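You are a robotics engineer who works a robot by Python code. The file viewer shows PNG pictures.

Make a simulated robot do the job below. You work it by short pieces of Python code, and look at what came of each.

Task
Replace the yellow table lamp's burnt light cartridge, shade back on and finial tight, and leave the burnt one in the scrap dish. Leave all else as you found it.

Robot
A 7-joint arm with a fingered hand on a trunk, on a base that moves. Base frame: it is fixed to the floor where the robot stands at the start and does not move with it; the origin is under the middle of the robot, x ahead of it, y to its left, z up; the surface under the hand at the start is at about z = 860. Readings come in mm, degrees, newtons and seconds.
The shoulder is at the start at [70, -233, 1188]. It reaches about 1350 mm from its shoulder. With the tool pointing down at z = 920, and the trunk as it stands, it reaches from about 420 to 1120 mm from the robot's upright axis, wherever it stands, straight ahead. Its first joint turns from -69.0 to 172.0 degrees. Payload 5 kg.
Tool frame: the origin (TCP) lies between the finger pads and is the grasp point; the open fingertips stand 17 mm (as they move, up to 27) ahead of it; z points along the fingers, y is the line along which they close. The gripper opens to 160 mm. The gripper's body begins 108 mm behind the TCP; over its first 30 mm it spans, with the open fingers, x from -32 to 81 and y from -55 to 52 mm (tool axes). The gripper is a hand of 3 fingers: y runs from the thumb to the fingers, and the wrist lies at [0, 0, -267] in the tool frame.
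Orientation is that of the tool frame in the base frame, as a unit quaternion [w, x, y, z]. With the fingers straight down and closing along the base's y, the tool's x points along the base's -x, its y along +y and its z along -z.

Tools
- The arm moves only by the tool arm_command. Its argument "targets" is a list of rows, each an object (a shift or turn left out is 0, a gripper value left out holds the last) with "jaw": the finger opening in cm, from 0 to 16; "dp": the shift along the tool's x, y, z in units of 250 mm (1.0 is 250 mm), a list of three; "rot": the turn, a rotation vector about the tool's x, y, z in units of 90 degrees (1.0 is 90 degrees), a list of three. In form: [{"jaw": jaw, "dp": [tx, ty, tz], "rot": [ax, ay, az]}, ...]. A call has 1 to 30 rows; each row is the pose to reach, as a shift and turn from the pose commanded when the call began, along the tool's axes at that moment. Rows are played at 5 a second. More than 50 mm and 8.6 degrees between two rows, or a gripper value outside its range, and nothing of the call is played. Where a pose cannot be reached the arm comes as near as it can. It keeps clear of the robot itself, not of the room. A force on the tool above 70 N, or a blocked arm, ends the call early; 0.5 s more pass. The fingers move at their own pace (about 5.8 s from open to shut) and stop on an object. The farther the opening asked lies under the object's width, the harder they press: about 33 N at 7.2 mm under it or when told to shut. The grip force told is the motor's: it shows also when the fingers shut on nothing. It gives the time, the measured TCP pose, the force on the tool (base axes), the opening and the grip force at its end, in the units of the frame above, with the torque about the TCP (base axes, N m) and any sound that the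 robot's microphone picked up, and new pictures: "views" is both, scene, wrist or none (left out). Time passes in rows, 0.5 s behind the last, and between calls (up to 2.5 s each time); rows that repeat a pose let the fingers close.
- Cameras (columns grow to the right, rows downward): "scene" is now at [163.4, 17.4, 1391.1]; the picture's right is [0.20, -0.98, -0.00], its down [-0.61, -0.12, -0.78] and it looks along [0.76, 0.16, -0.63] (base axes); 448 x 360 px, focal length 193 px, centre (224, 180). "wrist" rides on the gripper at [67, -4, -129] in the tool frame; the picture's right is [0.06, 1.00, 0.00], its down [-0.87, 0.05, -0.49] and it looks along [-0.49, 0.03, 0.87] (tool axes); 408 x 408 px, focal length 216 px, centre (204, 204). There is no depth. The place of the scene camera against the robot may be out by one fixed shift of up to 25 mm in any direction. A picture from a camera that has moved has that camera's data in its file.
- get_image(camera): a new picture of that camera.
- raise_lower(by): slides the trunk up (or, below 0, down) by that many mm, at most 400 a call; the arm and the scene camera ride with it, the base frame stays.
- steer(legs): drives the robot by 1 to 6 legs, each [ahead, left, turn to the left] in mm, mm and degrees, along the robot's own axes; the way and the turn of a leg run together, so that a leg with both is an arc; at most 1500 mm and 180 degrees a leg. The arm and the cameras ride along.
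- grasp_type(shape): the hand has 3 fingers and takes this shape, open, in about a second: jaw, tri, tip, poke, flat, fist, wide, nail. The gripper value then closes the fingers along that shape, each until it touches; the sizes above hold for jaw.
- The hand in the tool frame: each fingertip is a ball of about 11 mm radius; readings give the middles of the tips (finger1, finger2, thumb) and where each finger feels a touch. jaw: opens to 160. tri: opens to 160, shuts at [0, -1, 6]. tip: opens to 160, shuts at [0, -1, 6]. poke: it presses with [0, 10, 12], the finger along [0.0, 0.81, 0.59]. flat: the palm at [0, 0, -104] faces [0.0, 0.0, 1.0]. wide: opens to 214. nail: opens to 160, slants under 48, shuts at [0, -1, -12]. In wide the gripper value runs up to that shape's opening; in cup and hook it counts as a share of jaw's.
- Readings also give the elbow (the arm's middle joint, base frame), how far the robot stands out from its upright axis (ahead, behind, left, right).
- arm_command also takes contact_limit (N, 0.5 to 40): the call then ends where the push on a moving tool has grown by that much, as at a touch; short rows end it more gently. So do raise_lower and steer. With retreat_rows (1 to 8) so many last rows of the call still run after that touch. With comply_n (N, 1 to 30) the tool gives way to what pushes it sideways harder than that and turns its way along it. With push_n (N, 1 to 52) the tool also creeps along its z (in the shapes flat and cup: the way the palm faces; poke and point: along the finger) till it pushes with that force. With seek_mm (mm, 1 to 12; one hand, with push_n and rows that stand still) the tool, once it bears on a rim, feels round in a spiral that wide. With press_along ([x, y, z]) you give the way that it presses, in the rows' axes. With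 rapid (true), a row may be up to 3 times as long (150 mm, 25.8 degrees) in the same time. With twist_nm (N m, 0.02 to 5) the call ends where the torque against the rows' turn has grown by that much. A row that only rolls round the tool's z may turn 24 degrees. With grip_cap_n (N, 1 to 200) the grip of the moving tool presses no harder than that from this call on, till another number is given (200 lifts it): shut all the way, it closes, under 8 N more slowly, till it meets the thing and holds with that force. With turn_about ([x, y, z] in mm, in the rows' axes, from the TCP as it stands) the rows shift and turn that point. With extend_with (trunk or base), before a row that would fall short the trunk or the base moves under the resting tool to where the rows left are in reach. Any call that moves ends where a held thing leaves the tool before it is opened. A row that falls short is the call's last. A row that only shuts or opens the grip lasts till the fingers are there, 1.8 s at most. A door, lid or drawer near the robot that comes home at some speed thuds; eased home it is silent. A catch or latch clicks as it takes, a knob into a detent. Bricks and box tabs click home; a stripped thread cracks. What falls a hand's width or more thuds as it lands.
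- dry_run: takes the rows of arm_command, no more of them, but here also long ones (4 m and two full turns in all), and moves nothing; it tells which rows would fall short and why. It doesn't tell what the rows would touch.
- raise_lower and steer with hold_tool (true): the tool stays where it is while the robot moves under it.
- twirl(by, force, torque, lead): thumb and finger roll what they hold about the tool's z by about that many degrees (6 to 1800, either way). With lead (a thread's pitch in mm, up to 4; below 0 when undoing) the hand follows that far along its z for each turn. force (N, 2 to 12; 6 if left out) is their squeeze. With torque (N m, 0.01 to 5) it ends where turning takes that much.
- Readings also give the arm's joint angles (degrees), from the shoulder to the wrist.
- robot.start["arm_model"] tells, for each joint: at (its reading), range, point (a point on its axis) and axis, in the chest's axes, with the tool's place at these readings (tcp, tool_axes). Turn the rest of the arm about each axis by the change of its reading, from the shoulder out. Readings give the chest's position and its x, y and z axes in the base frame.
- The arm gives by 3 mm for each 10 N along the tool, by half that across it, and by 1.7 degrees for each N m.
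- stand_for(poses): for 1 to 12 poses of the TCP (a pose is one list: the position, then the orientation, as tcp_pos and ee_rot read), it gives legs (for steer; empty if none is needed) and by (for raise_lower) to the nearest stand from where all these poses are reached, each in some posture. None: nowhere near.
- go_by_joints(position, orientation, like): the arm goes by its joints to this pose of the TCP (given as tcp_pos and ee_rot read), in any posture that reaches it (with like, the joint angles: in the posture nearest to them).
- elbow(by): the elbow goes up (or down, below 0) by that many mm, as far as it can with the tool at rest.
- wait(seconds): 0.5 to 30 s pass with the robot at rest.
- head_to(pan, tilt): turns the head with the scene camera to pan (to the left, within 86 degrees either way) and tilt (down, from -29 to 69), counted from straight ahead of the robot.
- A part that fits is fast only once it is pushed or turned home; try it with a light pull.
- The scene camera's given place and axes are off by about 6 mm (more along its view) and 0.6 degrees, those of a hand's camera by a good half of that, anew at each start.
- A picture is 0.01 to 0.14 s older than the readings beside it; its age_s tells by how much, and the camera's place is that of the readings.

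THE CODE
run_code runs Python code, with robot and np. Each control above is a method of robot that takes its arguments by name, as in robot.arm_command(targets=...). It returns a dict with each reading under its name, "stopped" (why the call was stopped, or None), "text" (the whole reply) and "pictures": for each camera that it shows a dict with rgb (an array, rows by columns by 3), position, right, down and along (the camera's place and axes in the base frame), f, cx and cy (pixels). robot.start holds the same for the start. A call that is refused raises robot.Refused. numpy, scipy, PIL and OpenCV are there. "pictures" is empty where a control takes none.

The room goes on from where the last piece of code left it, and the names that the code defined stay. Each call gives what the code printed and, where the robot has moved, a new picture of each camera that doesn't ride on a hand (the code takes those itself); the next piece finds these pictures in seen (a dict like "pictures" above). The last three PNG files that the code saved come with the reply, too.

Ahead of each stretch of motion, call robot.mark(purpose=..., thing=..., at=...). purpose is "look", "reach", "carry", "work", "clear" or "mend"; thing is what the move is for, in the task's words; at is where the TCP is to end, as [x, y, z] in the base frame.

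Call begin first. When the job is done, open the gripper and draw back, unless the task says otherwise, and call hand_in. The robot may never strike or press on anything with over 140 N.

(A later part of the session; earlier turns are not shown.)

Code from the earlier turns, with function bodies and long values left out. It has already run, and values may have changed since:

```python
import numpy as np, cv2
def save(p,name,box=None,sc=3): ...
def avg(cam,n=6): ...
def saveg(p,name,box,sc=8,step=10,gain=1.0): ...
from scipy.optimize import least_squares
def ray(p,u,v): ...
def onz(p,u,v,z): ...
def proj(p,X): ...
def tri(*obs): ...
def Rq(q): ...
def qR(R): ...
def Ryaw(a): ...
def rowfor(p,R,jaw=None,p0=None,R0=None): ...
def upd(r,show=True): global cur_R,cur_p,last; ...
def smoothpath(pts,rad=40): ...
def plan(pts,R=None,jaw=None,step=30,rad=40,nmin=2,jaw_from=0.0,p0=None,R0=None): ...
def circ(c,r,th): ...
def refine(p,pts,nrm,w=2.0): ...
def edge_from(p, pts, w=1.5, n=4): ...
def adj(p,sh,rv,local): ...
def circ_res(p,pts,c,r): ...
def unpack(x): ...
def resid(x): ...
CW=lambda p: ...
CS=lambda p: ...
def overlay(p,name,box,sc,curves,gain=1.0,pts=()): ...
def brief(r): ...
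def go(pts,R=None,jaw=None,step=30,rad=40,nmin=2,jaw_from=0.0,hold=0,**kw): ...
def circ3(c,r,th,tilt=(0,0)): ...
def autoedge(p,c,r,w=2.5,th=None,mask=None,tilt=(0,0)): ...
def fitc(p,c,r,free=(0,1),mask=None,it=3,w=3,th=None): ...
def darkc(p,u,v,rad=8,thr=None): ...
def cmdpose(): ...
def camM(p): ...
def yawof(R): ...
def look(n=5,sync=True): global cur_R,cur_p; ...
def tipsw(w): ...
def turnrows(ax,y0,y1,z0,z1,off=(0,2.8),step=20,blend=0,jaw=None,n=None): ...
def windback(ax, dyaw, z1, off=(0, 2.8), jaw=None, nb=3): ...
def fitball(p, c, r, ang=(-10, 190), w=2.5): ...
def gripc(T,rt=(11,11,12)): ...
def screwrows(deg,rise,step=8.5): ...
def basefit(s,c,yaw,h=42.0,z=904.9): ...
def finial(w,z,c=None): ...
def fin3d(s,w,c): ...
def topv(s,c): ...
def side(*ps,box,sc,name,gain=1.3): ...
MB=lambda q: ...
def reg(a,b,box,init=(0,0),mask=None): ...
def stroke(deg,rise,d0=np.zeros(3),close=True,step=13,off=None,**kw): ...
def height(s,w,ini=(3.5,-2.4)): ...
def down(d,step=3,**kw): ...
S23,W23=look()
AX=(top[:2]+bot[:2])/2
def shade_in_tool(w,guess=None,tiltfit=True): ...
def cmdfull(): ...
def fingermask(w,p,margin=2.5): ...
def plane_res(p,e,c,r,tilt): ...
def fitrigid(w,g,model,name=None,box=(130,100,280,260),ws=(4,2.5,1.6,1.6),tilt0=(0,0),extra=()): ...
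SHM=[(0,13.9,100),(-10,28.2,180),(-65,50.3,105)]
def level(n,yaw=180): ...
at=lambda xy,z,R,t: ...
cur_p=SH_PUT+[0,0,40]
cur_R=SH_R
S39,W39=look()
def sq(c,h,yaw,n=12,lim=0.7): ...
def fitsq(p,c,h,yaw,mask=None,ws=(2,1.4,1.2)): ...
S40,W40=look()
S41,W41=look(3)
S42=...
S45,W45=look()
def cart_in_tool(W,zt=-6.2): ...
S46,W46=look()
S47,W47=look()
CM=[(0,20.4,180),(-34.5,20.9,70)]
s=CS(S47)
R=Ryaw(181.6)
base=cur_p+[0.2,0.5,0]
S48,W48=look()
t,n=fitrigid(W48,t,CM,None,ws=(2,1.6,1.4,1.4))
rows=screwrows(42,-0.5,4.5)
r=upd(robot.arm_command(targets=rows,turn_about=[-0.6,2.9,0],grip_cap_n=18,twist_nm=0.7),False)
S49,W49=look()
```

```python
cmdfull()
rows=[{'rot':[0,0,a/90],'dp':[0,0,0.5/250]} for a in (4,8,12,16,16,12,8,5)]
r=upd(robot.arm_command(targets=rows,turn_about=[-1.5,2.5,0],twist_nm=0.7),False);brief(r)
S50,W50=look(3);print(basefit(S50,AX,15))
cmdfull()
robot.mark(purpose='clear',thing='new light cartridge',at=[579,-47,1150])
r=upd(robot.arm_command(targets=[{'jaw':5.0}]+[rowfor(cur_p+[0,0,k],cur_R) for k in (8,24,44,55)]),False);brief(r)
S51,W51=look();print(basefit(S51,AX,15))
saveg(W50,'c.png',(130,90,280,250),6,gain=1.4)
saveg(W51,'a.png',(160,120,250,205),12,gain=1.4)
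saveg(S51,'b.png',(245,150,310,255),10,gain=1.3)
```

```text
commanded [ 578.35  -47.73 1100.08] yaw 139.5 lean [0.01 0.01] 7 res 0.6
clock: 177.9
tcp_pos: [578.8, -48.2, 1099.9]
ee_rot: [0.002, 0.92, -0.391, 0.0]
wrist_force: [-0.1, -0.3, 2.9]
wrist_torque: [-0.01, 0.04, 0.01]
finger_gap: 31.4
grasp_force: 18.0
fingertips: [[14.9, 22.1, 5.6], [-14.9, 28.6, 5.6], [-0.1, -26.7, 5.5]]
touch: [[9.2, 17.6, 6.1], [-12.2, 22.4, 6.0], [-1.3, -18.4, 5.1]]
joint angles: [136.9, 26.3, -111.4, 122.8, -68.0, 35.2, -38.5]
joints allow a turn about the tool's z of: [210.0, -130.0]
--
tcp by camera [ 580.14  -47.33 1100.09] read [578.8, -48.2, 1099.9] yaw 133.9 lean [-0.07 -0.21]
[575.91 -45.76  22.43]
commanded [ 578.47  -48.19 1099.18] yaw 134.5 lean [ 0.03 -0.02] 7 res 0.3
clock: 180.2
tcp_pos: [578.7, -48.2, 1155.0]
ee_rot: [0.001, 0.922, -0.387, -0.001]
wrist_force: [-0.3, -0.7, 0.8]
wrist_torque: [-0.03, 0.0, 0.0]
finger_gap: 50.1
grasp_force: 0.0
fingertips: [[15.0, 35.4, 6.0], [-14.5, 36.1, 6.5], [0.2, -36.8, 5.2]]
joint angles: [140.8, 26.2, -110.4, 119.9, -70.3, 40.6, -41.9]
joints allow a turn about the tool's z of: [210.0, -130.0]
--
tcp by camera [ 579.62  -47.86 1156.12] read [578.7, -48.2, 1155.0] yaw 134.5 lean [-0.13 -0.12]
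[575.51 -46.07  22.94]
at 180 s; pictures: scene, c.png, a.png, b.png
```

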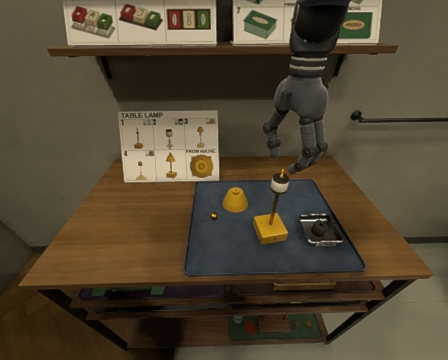

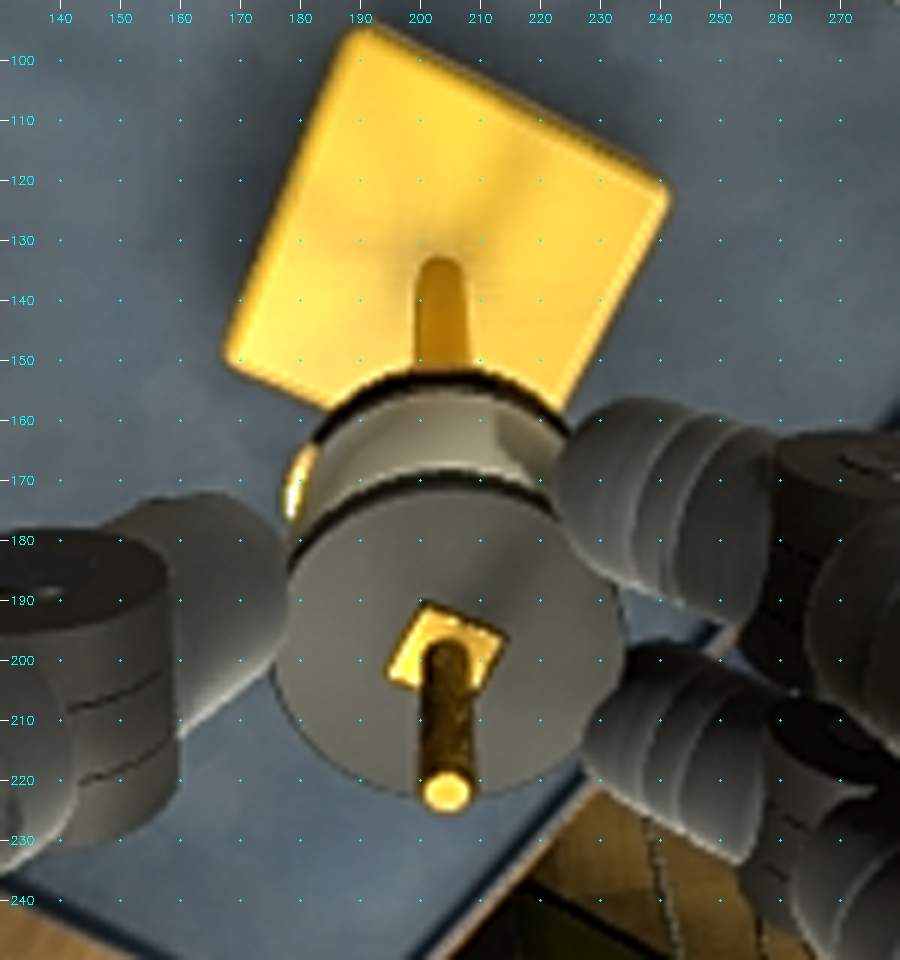

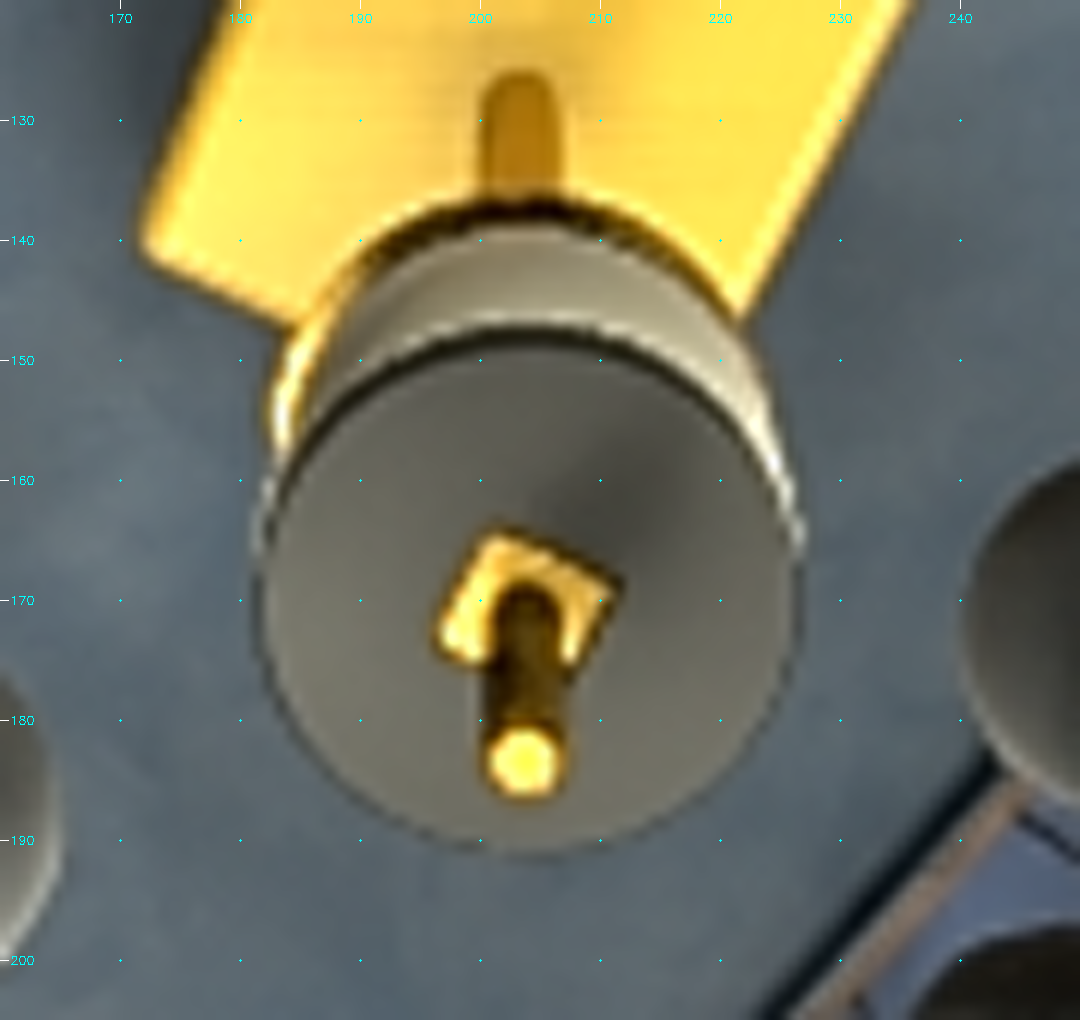

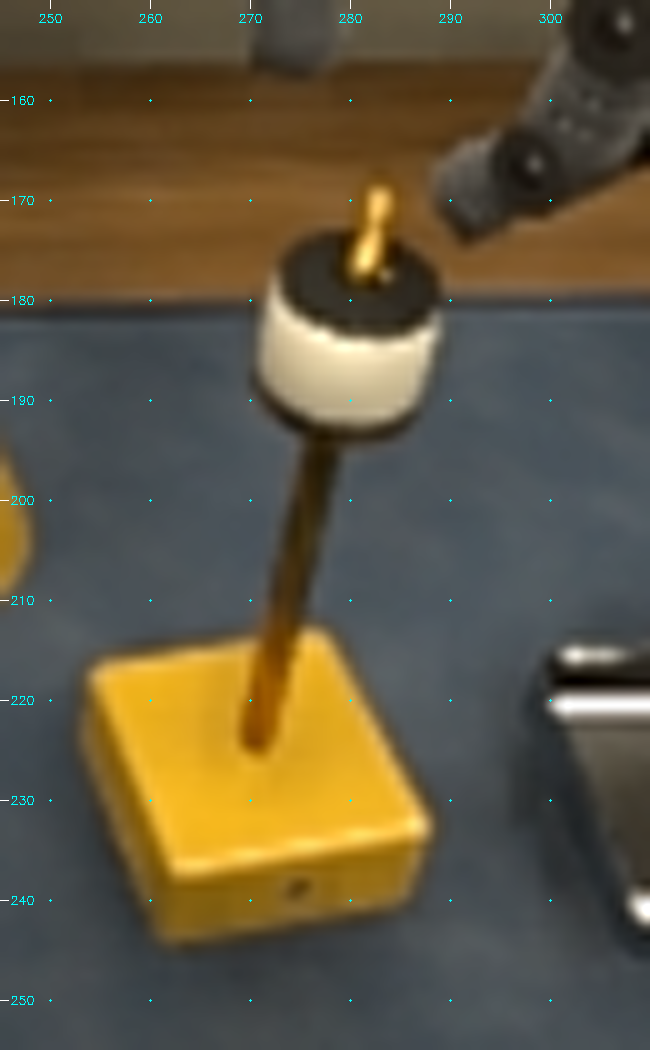

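```python
def brightc(p,u,v,rad=4.5):
    im=p['rgb'][...,:2].mean(2);R_=int(rad)+2;y,x=np.mgrid[int(v)-R_:int(v)+R_+1,int(u)-R_:int(u)+R_+1];sub=im[y,x]
    m=((x+.5-u)**2+(y+.5-v)**2<rad*rad);w=np.clip(sub-0.62*sub[m].max(),0,0.2*sub[m].max())*m;return np.array([(w*(x+.5)).sum(),(w*(y+.5)).sum()])/w.sum()
for W,uv in ((W23,(202.8,182.6)),(W39,(202.7,188.6)),(W51,(203.7,183.6))): print('stud',onz(CW(W),*brightc(W,*uv),1125))
print(tri((CW(W51),*brightc(W51,203.7,183.6)),(CS(S51),282.9,169.4)))
print('scene shift of stud',reg(S39,S51,(280,165,289,172),(-1.3,0.4))-reg(S39,S51,(190,150,225,180)), 'dish',reg(S39,S51,(296,208,345,218)))
fitrigid(W51,[-1,3,57.5],CM,None,ws=(3,1.6,1.4,1.4))
cmdfull();pc,Rc=cur_p.copy(),cur_R
RS=level(np.array([0.005,np.radians(2.2),-1.]))
HUB=np.array([689.8,83.6])
T=at(HUB,930,RS,[0,2.0,-10.5]);print(T)
robot.mark(purpose='reach',thing='shade',at=T.tolist())
r=upd(robot.grasp_type(shape='nail'),False)
cur_p,cur_R=pc,Rc
r=go([[T[0],T[1],1185],T+[0,0,16]],RS,jaw=3.3,step=26,rad=55)
S52,W52=look();t,n=fitrigid(W52,[0,2,5.5],SHM,'a.png')
```

```text
stud [ 575.3   -48.49 1125.  ]
stud [ 575.93  -49.73 1125.  ]
stud [ 574.14  -45.51 1125.  ]
(array([ 573.9 ,  -45.26, 1124.28]), [0.0, 0.0])
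scene shift of stud [-0.97  0.12] dish [-0.02 -0.25]
fit [ 576.7   -48.54 1104.54] lean deg [-1.74  0.7 ] in tool [-1.56  2.4  51.58] axis in tool deg [-1.72  0.93] med 0.16 [49, 48]
commanded [ 578.3   -47.78 1154.52] yaw 134.5 lean [ 0.03 -0.02] 7 res 0.3
[689.85  85.2  919.43]
clock: 185.8
tcp_pos: [690.6, 85.6, 936.1]
ee_rot: [0.02, 1.0, -0.001, 0.001]
wrist_force: [0.6, -0.4, -0.7]
wrist_torque: [-0.02, 0.02, 0.01]
finger_gap: 33.1
grasp_force: 0.1
fingertips: [[15.3, 27.1, -11.4], [-14.5, 26.8, -11.5], [-0.2, -27.9, -12.6]]
joint angles: [125.2, 6.2, -122.6, 105.1, -56.7, 26.8, -83.7]
joints allow a turn about the tool's z of: [260.0, -100.0]
--
tcp by camera [689.99  85.79 936.56] read [690.6, 85.6, 936.1] yaw 179.9 lean [ 0.09 -2.3 ]
fit [689.39  84.12 930.91] lean deg [0.02 0.24] in tool [-0.61  1.44  5.71] axis in tool deg [0.1  2.06] med 0.13 [48, 34, 48]
at 186 s; pictures: scene, a.png
```

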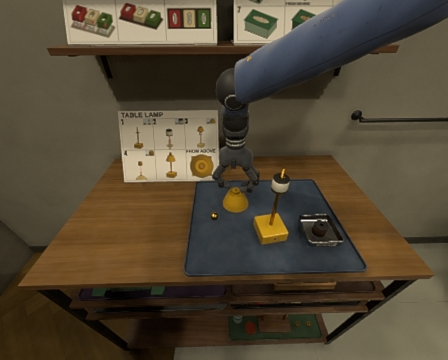

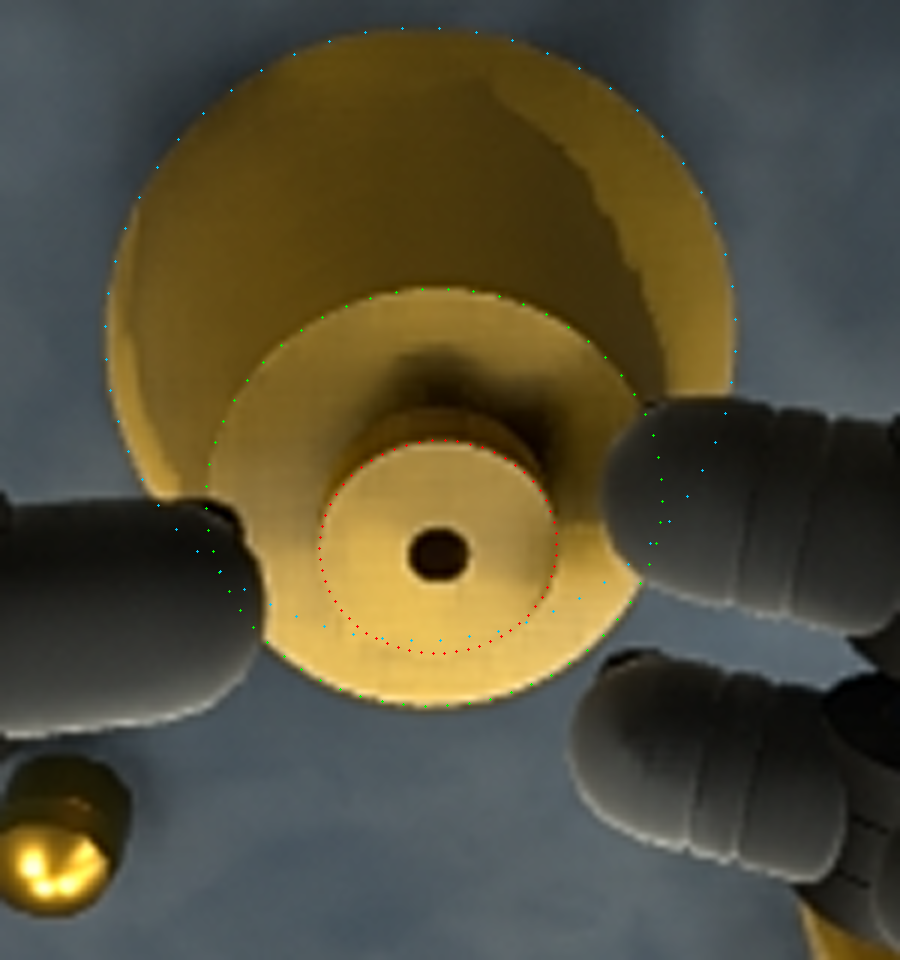

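```python
cmdfull()
T=cur_p+[-0.5,0.2,-15]
r=upd(robot.arm_command(targets=plan([T],cur_R,jaw=2.9,step=7)),False);brief(r)
r=upd(robot.arm_command(targets=[{},{},{'jaw':0.5},{},{}],grip_cap_n=12,push_n=4),False);brief(r)
S53,W53=look(3);t0,n0=fitrigid(W53,[0.5,1.5,-10.5],SHM)
cmdfull()
robot.mark(purpose='carry',thing='shade',at=[574,-44,1102])
r=go([cur_p+[0,0,14]],step=8)
S54,W54=look(3);sh_t,sh_n=fitrigid(W54,t0,SHM,'a.png')
```

```text
commanded [689.92  85.14 935.68] yaw 179.9 lean [ 0.31 -2.16] 7 res 0.6
clock: 186.6
tcp_pos: [688.2, 86.6, 921.2]
ee_rot: [0.02, 1.0, -0.002, 0.001]
wrist_force: [0.0, 0.1, 0.2]
wrist_torque: [-0.04, -0.03, 0.02]
finger_gap: 27.9
grasp_force: 0.0
fingertips: [[15.3, 23.0, -12.5], [-15.1, 23.3, -12.7], [-0.3, -23.7, -14.1]]
joint angles: [124.2, 6.0, -122.8, 105.4, -56.4, 25.6, -83.3]
joints allow a turn about the tool's z of: [260.0, -100.0]
--
clock: 188.8
tcp_pos: [688.9, 85.0, 918.2]
ee_rot: [0.02, 1.0, -0.002, 0.002]
wrist_force: [0.7, -0.5, 6.4]
mean force: [-0.02, 0.31, 2.43]
wrist_torque: [-0.08, 0.0, 0.0]
finger_gap: 18.2
grasp_force: 11.8
fingertips: [[15.5, 18.8, -12.4], [-14.8, 19.6, -12.9], [0.1, -19.1, -14.8]]
touch: [[8.7, 11.4, -6.0], [-8.8, 12.6, -6.1], [-0.5, -10.1, -11.8]]
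joint angles: [124.0, 6.0, -122.9, 105.3, -56.4, 25.3, -83.3]
joints allow a turn about the tool's z of: [260.0, -100.0]
--
tcp by camera [688.75  86.61 919.25] read [688.9, 85.0, 918.2] yaw 179.8 lean [ 0.25 -2.21]
fit [689.07  84.02 930.31] lean deg [-0.19  0.09] in tool [  0.38   3.01 -10.95] axis in tool deg [0.07 2.12] med 0.11 [18, 22, 45]
commanded [689.04  85.42 916.32] yaw 180.0 lean [ 0.27 -2.21] 7 res 0.5
clock: 189.8
tcp_pos: [688.3, 84.7, 931.3]
ee_rot: [0.02, 1.0, -0.002, 0.001]
wrist_force: [-0.4, -0.7, -1.2]
wrist_torque: [0.01, 0.0, 0.02]
finger_gap: 17.4
grasp_force: 12.4
fingertips: [[15.5, 18.8, -12.4], [-14.8, 19.2, -12.6], [0.1, -19.1, -14.8]]
touch: [[9.3, 12.1, -6.4], [-9.5, 12.8, -6.8], [-0.9, -10.2, -11.1]]
joint angles: [124.8, 6.3, -122.4, 105.4, -56.8, 26.2, -83.5]
joints allow a turn about the tool's z of: [260.0, -100.0]
--
tcp by camera [688.41  84.74 931.08] read [688.3, 84.7, 931.3] yaw 179.8 lean [ 0.14 -2.23]
fit [688.71  81.89 941.15] lean deg [ 0.05 -1.53] in tool [ 0.33  3.24 -9.95] axis in tool deg [0.21 3.75] med 0.09 [17, 22, 46]
at 190 s; pictures: scene, a.png
```

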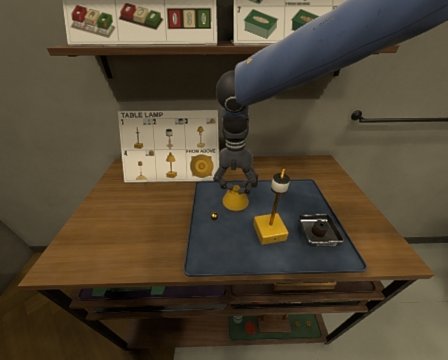

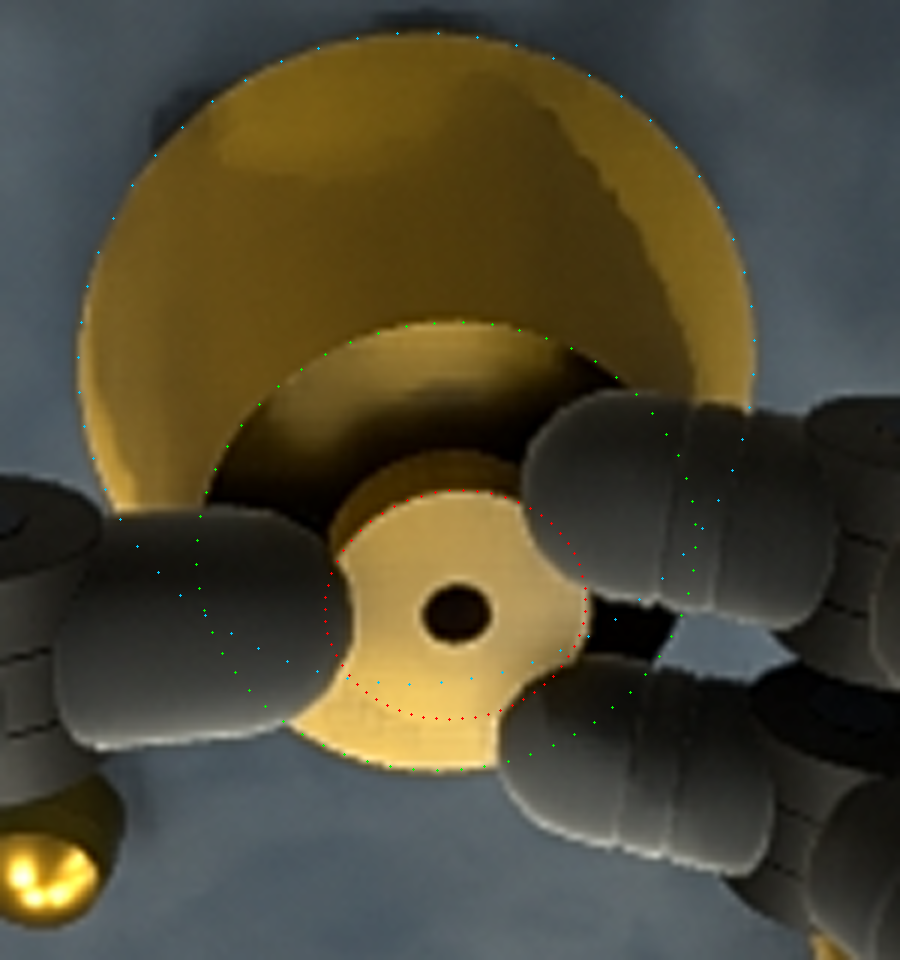

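```python
cmdfull();STUD=np.array([574.7,-46.3]);RL=level(sh_n*[1,0.85,1])
T=at(STUD,1146,RL,sh_t)
r=go([[688,84,1195],[T[0],T[1],1222],T],RL,step=26,rad=50)
S55,W55=look();sh_t,sh_n=fitrigid(W55,sh_t,SHM,'a.png')
def shade_scene(S,z,tilt=(0,0)):
    p=CS(S);x=np.array([*STUD]);
    for wd in (2.5,1.6,1.6):
        c=np.r_[x,z];v0=proj(p,c)[1];e=autoedge(p,c,50.3,wd,None,lambda q:(q[:,1]>v0-1),tilt)
        x=least_squares(lambda y:plane_res(p,e,np.r_[y,z],50.3,np.array(tilt)),x,loss='cauchy',f_scale=0.3).x
    return x
def report(S,W):
    Rr=Rq(last['ee_rot']);a=np.array(last['tcp_pos'])+Rr.apply(sh_t-13*sh_n);b=W['tcp']+W['R'].apply(sh_t-13*sh_n)
    n=W['R'].apply(sh_n);z=(a[2]+b[2])/2-52;c=shade_scene(S,z,n[:2])+52*n[:2]
    pc,Rc=cmdfull();print('bore mouth: read',a,'cam',b,'scene',c,'cmd',pc+Rc.apply(sh_t-13*sh_n))
report(S55,W55)
saveg(S55,'b.png',(235,130,335,255),8,gain=1.3)
save(W55,'c.png',None,2.5)
```

```text
commanded [689.15  85.38 930.14] yaw 180.0 lean [ 0.34 -2.23] 7 res 0.5
clock: 195.0
tcp_pos: [573.6, -44.2, 1137.3]
ee_rot: [0.025, 1.0, -0.002, 0.0]
wrist_force: [0.6, 0.4, -1.6]
wrist_torque: [0.01, -0.01, -0.01]
finger_gap: 17.4
grasp_force: 12.6
fingertips: [[15.5, 18.8, -12.4], [-14.8, 19.2, -12.6], [0.1, -20.0, -14.2]]
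touch: [[8.9, 12.6, -5.5], [-8.4, 12.1, -5.0], [-1.4, -9.5, -11.8]]
joint angles: [144.4, 22.3, -116.5, 121.0, -64.6, 40.9, -84.8]
joints allow a turn about the tool's z of: [260.0, -90.0]
--
tcp by camera [ 575.71  -43.82 1137.44] read [573.6, -44.2, 1137.3] yaw 179.7 lean [ 0.1  -2.97]
fit [ 576.01  -45.95 1147.76] lean deg [-0.19  0.7 ] in tool [  0.34   2.66 -10.19] axis in tool deg [-0.07  2.27] med 0.10 [18, 23, 45]
commanded [ 574.54  -43.82 1136.12] yaw -179.9 lean [ 0.18 -3.09] 7 res 0.3
bore mouth: read [ 573.95  -46.48 1134.61] cam [ 576.06  -46.11 1134.76] scene [575.36 -45.62] cmd [ 574.91  -46.11 1133.44]
at 195 s; pictures: scene, a.png, b.png, c.png
```

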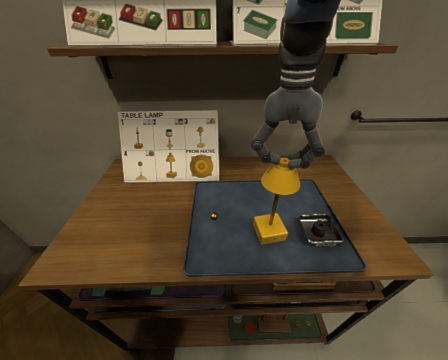

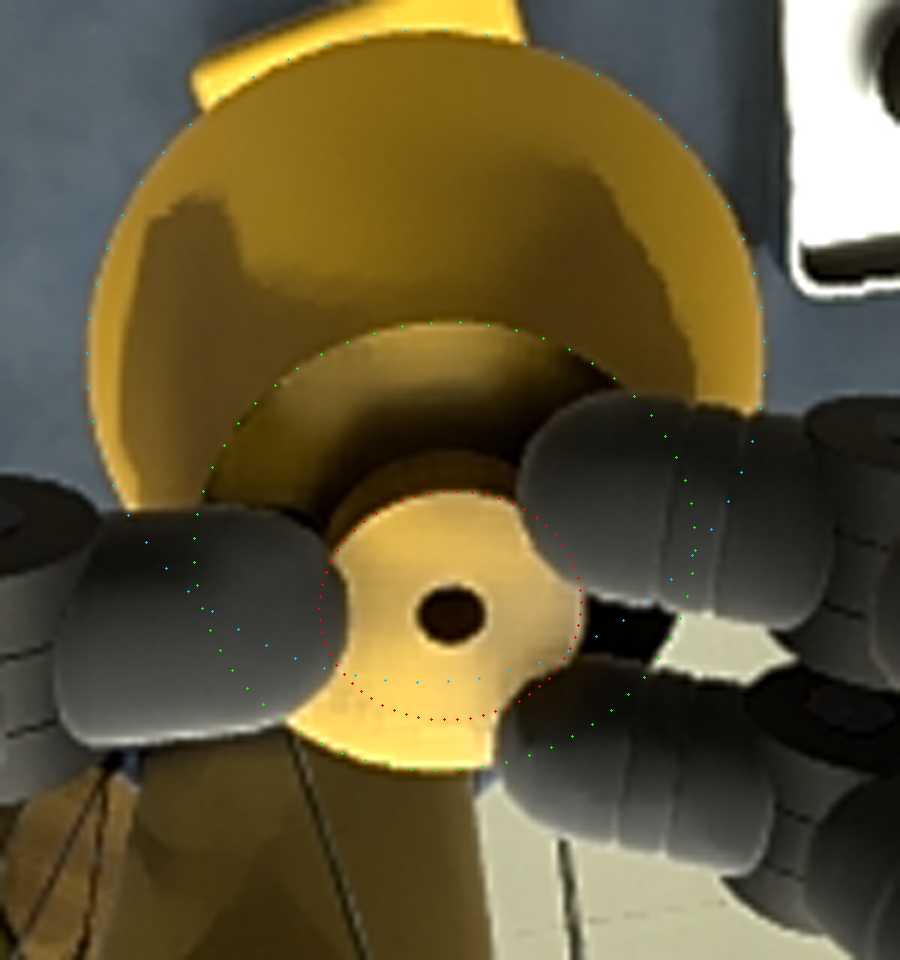

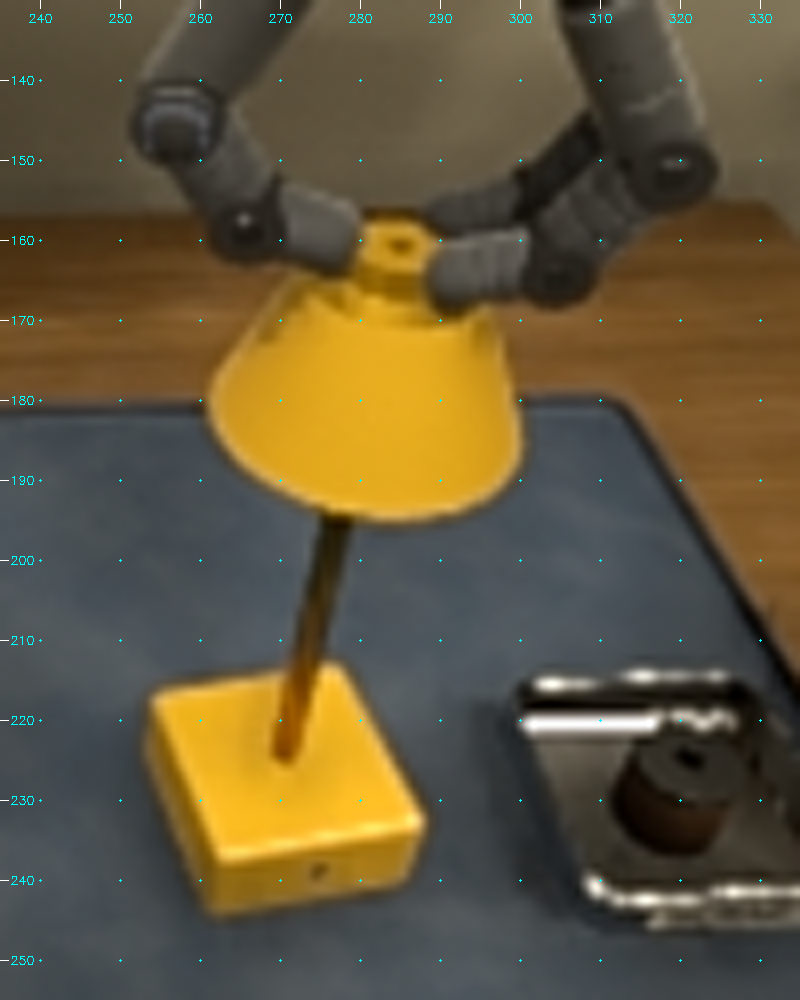

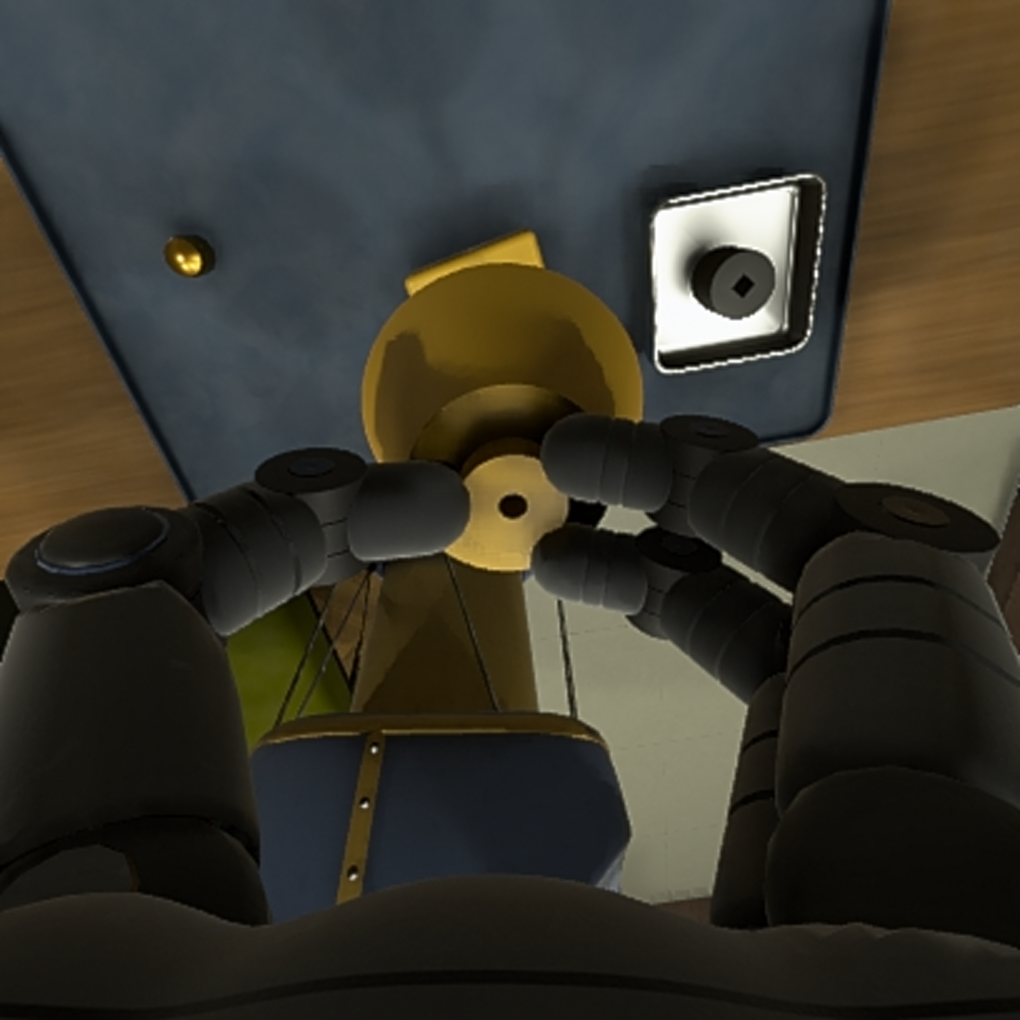

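```python
cmdfull()
base=cur_p+[-0.2,0,0]
rows=[rowfor(base-[0,0,k],cur_R) for k in [2,4,6,8,10,12,15,19,23,27,30,33,35,37]]
r=upd(robot.arm_command(targets=rows,contact_limit=3),False);brief(r)
S56,W56=look();sh_t,sh_n=fitrigid(W56,sh_t,SHM,'a.png');report(S56,W56)
saveg(S56,'b.png',(235,130,335,255),8,gain=1.3)
```

```text
commanded [ 574.54  -43.82 1136.12] yaw -179.9 lean [ 0.18 -3.09] 7 res 0.3
clock: 198.5
tcp_pos: [575.1, -43.3, 1102.8]
ee_rot: [0.025, 1.0, -0.002, 0.0]
wrist_force: [-0.3, 0.2, 0.5]
wrist_torque: [0.0, 0.03, -0.02]
finger_gap: 18.1
grasp_force: 11.9
fingertips: [[14.7, 19.2, -13.3], [-15.0, 19.3, -13.3], [0.1, -20.0, -14.2]]
touch: [[9.1, 12.0, -5.5], [-9.2, 11.6, -6.1], [-0.9, -11.8, -12.2]]
joint angles: [142.1, 22.3, -117.2, 122.9, -62.9, 37.3, -82.8]
joints allow a turn about the tool's z of: [250.0, -90.0]
stopped in row 14: the force on the tool changed by as much as was asked; the commanded pose now lies on the row's line, as far along as the tool got
--
tcp by camera [ 575.67  -43.93 1102.61] read [575.1, -43.3, 1102.8] yaw 179.8 lean [ 0.12 -2.87]
fit [ 576.01  -46.01 1113.14] lean deg [-0.11  0.27] in tool [  0.37   2.6  -10.41] axis in tool deg [0.02 2.6 ] med 0.09 [19, 23, 44]
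commanded [ 574.58  -43.69 1100.95] yaw -179.9 lean [ 0.08 -3.17] 7 res 0.6
bore mouth: read [ 575.46  -45.44 1100.33] cam [ 576.03  -46.07 1100.14] scene [573.92 -45.63] cmd [ 574.95  -45.83 1098.49]
at 198 s; pictures: scene, a.png, b.png
```

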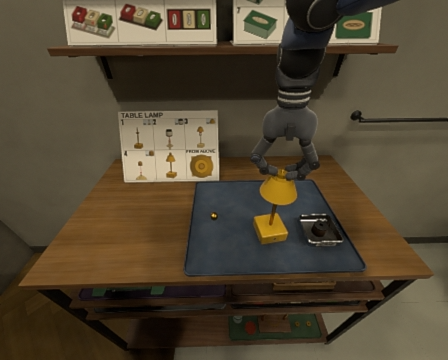

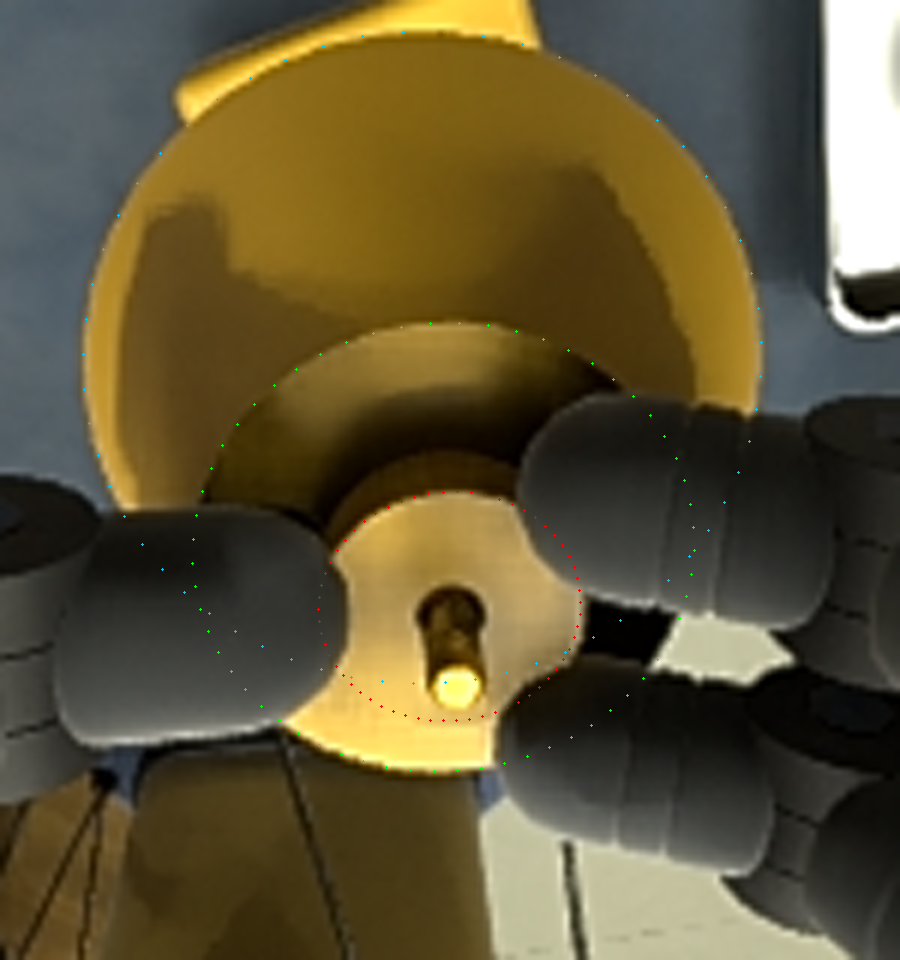

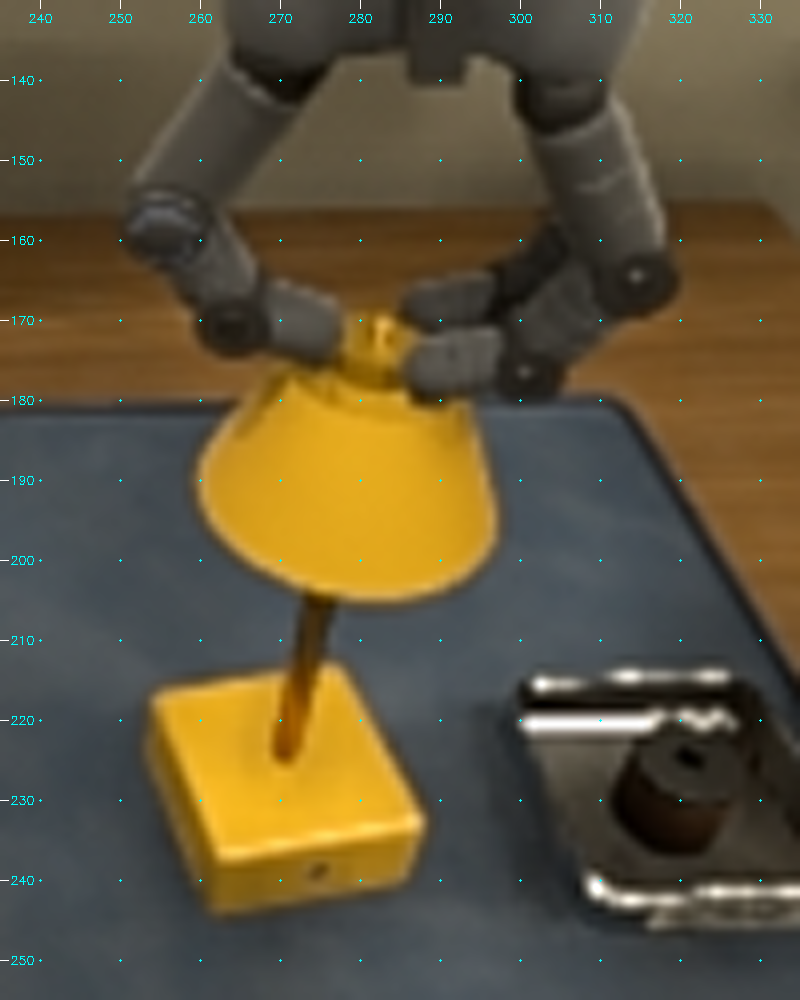

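```python
cmdfull()
robot.mark(purpose='clear',thing='shade',at=[574.6,-43.7,1150])
r=upd(robot.arm_command(targets=[{'jaw':3.6}]+[rowfor(cur_p+[0,0,k],cur_R) for k in (8,24,40,50)]),False);brief(r)
S57,W57=look();fitrigid(W57,[0.3,0.3,38.5],SHM,'b.png')
p=CW(W57);uv=brightc(W57,*proj(p,[*STUD,1125]));print('stud',uv,onz(p,*uv,1125));print(basefit(S57,AX,20))
cmdfull();pc,Rc=cur_p.copy(),cur_R
FP=np.array([600.6,147.8]);T=at(FP,883.5,Ryaw(180),[0,3,0])
robot.mark(purpose='reach',thing='finial',at=T.tolist())
r=upd(robot.grasp_type(shape='tip'),False)
cur_p,cur_R=pc,Rc
r=go([[T[0],T[1],1175],T+[0,0,14]],Ryaw(180),jaw=3.6,step=32,rad=60)
S58,W58=look();finial(W58,878,[*FP,878])
saveg(W58,'a.png',(150,140,260,230),9,gain=2)
```

```text
commanded [ 574.58  -43.69 1100.95] yaw -179.9 lean [ 0.08 -3.17] 7 res 0.6
clock: 201.0
tcp_pos: [572.3, -42.0, 1150.5]
ee_rot: [0.025, 1.0, -0.002, 0.0]
wrist_force: [-0.2, 0.3, 0.2]
wrist_torque: [0.01, 0.01, 0.0]
finger_gap: 34.4
grasp_force: 0.1
fingertips: [[15.1, 28.7, -10.6], [-15.4, 28.3, -12.6], [-0.3, -30.8, -12.3]]
joint angles: [145.2, 22.5, -115.8, 120.4, -65.5, 42.2, -85.6]
joints allow a turn about the tool's z of: [260.0, -90.0]
--
tcp by camera [ 573.15  -44.01 1152.06] read [572.3, -42.0, 1150.5] yaw 179.8 lean [ 0.07 -2.87]
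fit [ 575.08  -47.24 1113.64] lean deg [0.13 0.23] in tool [ 1.89  1.29 38.54] axis in tool deg [0.21 2.64] med 0.10 [49, 45, 43]
stud [202.6  179.09] [ 573.19  -46.39 1125.  ]
[575.32 -46.16  23.19]
commanded [ 574.67  -43.73 1151.44] yaw -179.9 lean [ 0.19 -3.09] 7 res 0.4
clock: 206.2
tcp_pos: [601.0, 150.5, 897.6]
ee_rot: [0.002, 1.0, 0.0, 0.001]
wrist_force: [-0.3, 0.0, 0.5]
wrist_torque: [-0.01, -0.01, 0.01]
finger_gap: 35.8
grasp_force: 0.0
fingertips: [[14.8, 28.3, 6.7], [-15.3, 27.4, 6.0], [0.4, -29.9, 5.2]]
joint angles: [122.5, 2.2, -117.9, 112.0, -54.3, 20.7, -71.6]
joints allow a turn about the tool's z of: [250.0, -110.0]
--
tcp by camera [601.23 150.99 897.4 ] read [601.0, 150.5, 897.6] yaw 179.9 lean [ 0.02 -0.25]
finial [204.5  184.63] [600.08 148.39 878.  ] r 11.7 40 in tool [-1.15  2.52 19.41]
at 206 s; pictures: scene, b.png, a.png
```

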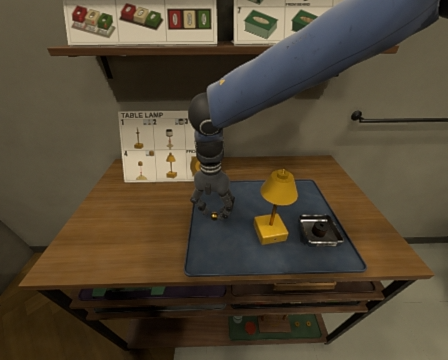

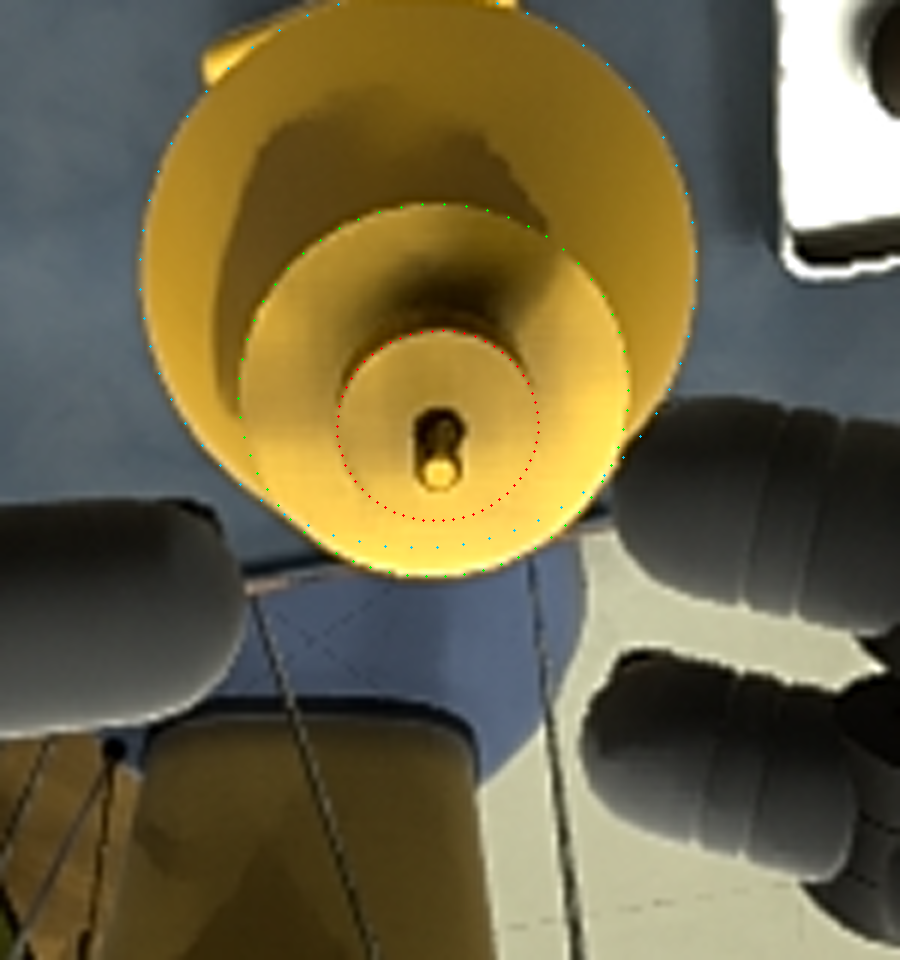

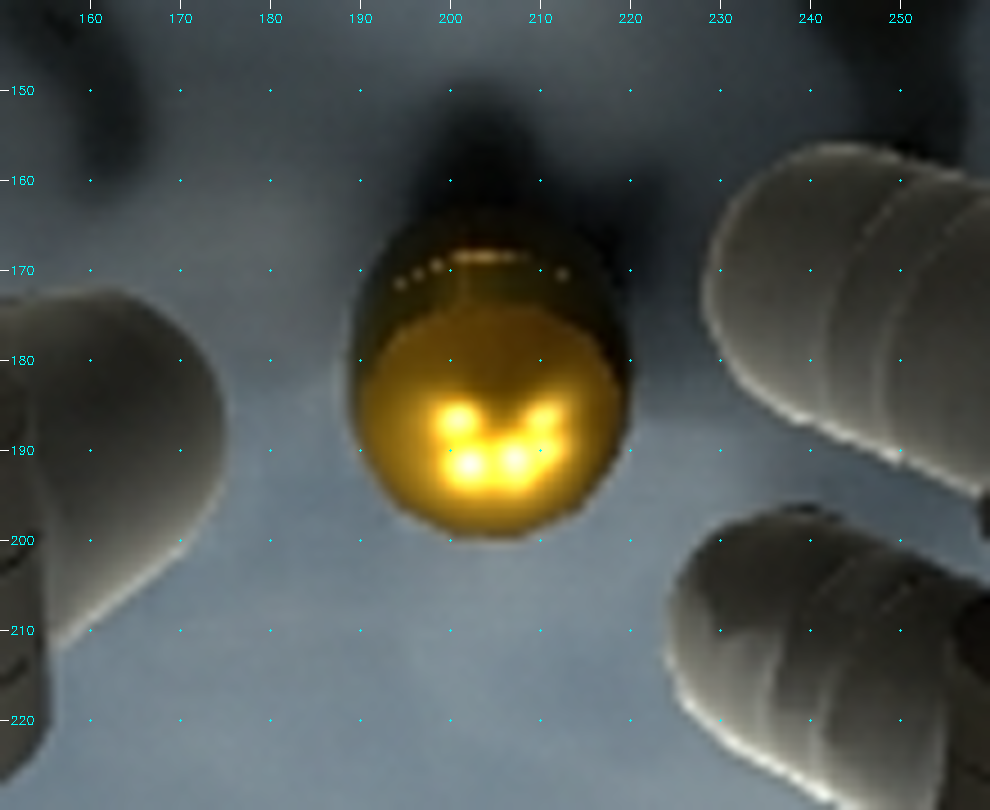

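```python
cmdfull()
base=cur_p+[-0.5,0.2,0]
rows=[rowfor(base-[0,0,k],cur_R,2.7) for k in (4,8,12,14,16,18)]
r=upd(robot.arm_command(targets=rows,contact_limit=2.5),False);brief(r)
W59=look(4)[1];finial(W59,878,[*FP,878])
r=upd(robot.arm_command(targets=[{'jaw':0.5},{},{}],grip_cap_n=8),False);brief(r)
W60=look(4)[1];finial(W60,878,[*FP,878])
cmdfull()
robot.mark(purpose='carry',thing='finial',at=[572,-45.4,1137])
r=go([cur_p+[0,0,20]],step=10)
S61,W61=look(4);finial(W61,W61['tcp'][2]-4,[*FP,W61['tcp'][2]-4]);print(gripc(last['fingertips']))
side(W59,W60,W61,box=(170,150,240,225),sc=7,name='a.png',gain=2.4)
```

```text
commanded [600.85 150.4  897.39] yaw 179.9 lean [-0.01 -0.02] 7 res 0.5
clock: 208.0
tcp_pos: [599.2, 149.9, 881.6]
ee_rot: [0.001, 1.0, 0.0, 0.001]
wrist_force: [-0.2, -0.5, 0.7]
wrist_torque: [-0.02, -0.01, 0.02]
finger_gap: 27.1
grasp_force: 0.1
fingertips: [[15.5, 23.6, 5.9], [-15.4, 24.5, 5.6], [0.2, -25.2, 4.7]]
touch: [-, -, [-2.7, -28.4, 19.0]]
joint angles: [121.3, 1.9, -118.4, 112.1, -54.0, 19.3, -71.5]
joints allow a turn about the tool's z of: [250.0, -110.0]
stopped in row 6: the force on the tool changed by as much as was asked; the commanded pose now lies on the row's line, as far along as the tool got
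--
tcp by camera [599.05 149.77 883.49] read [599.2, 149.9, 881.6] yaw 180.0 lean [ 0.11 -0.25]
finial [204.96 191.44] [599.05 147.05 878.  ] r 12.0 40 in tool [-0.01  2.69  5.5 ]
clock: 209.1
tcp_pos: [599.2, 149.9, 881.2]
ee_rot: [0.001, 1.0, 0.0, 0.001]
wrist_force: [-0.6, -0.3, 1.3]
mean force: [0.3, -0.05, 0.43]
wrist_torque: [0.02, -0.03, 0.02]
finger_gap: 18.1
grasp_force: 8.4
fingertips: [[14.4, 17.6, 5.7], [-14.9, 17.8, 6.1], [0.3, -18.7, 4.1]]
touch: [[9.0, 12.2, 4.0], [-7.9, 10.3, 3.5], [0.7, -8.6, 3.4]]
joint angles: [121.3, 1.9, -118.4, 112.1, -54.0, 19.2, -71.5]
joints allow a turn about the tool's z of: [250.0, -110.0]
--
tcp by camera [599.04 149.75 883.19] read [599.2, 149.9, 881.2] yaw 180.0 lean [ 0.11 -0.26]
finial [205.98 192.16] [598.67 146.3  878.  ] r 12.1 39 in tool [-0.39  3.43  5.21]
commanded [600.19 150.5  882.3 ] yaw 179.9 lean [0.09 0.01] 7 res 0.5
clock: 210.3
tcp_pos: [600.9, 152.5, 903.1]
ee_rot: [0.001, 1.0, 0.0, 0.001]
wrist_force: [-0.2, -0.3, -1.3]
wrist_torque: [0.01, -0.01, 0.01]
finger_gap: 18.1
grasp_force: 7.9
fingertips: [[14.4, 17.6, 5.7], [-14.9, 17.8, 6.1], [0.3, -18.7, 4.1]]
touch: [[8.6, 11.8, 3.8], [-9.1, 10.9, 3.8], [0.8, -9.9, 3.6]]
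joint angles: [122.6, 2.4, -117.4, 112.0, -54.7, 21.0, -71.7]
joints allow a turn about the tool's z of: [250.0, -110.0]
--
tcp by camera [601.11 152.69 903.04] read [600.9, 152.5, 903.1] yaw 179.9 lean [ 0.05 -0.06]
finial [206.01 192.01] [601.44 149.29 899.04] r 12.0 40 in tool [0.33 3.39 4.  ]
[-0.35  3.03  9.74]
at 210 s; pictures: scene, a.png
```

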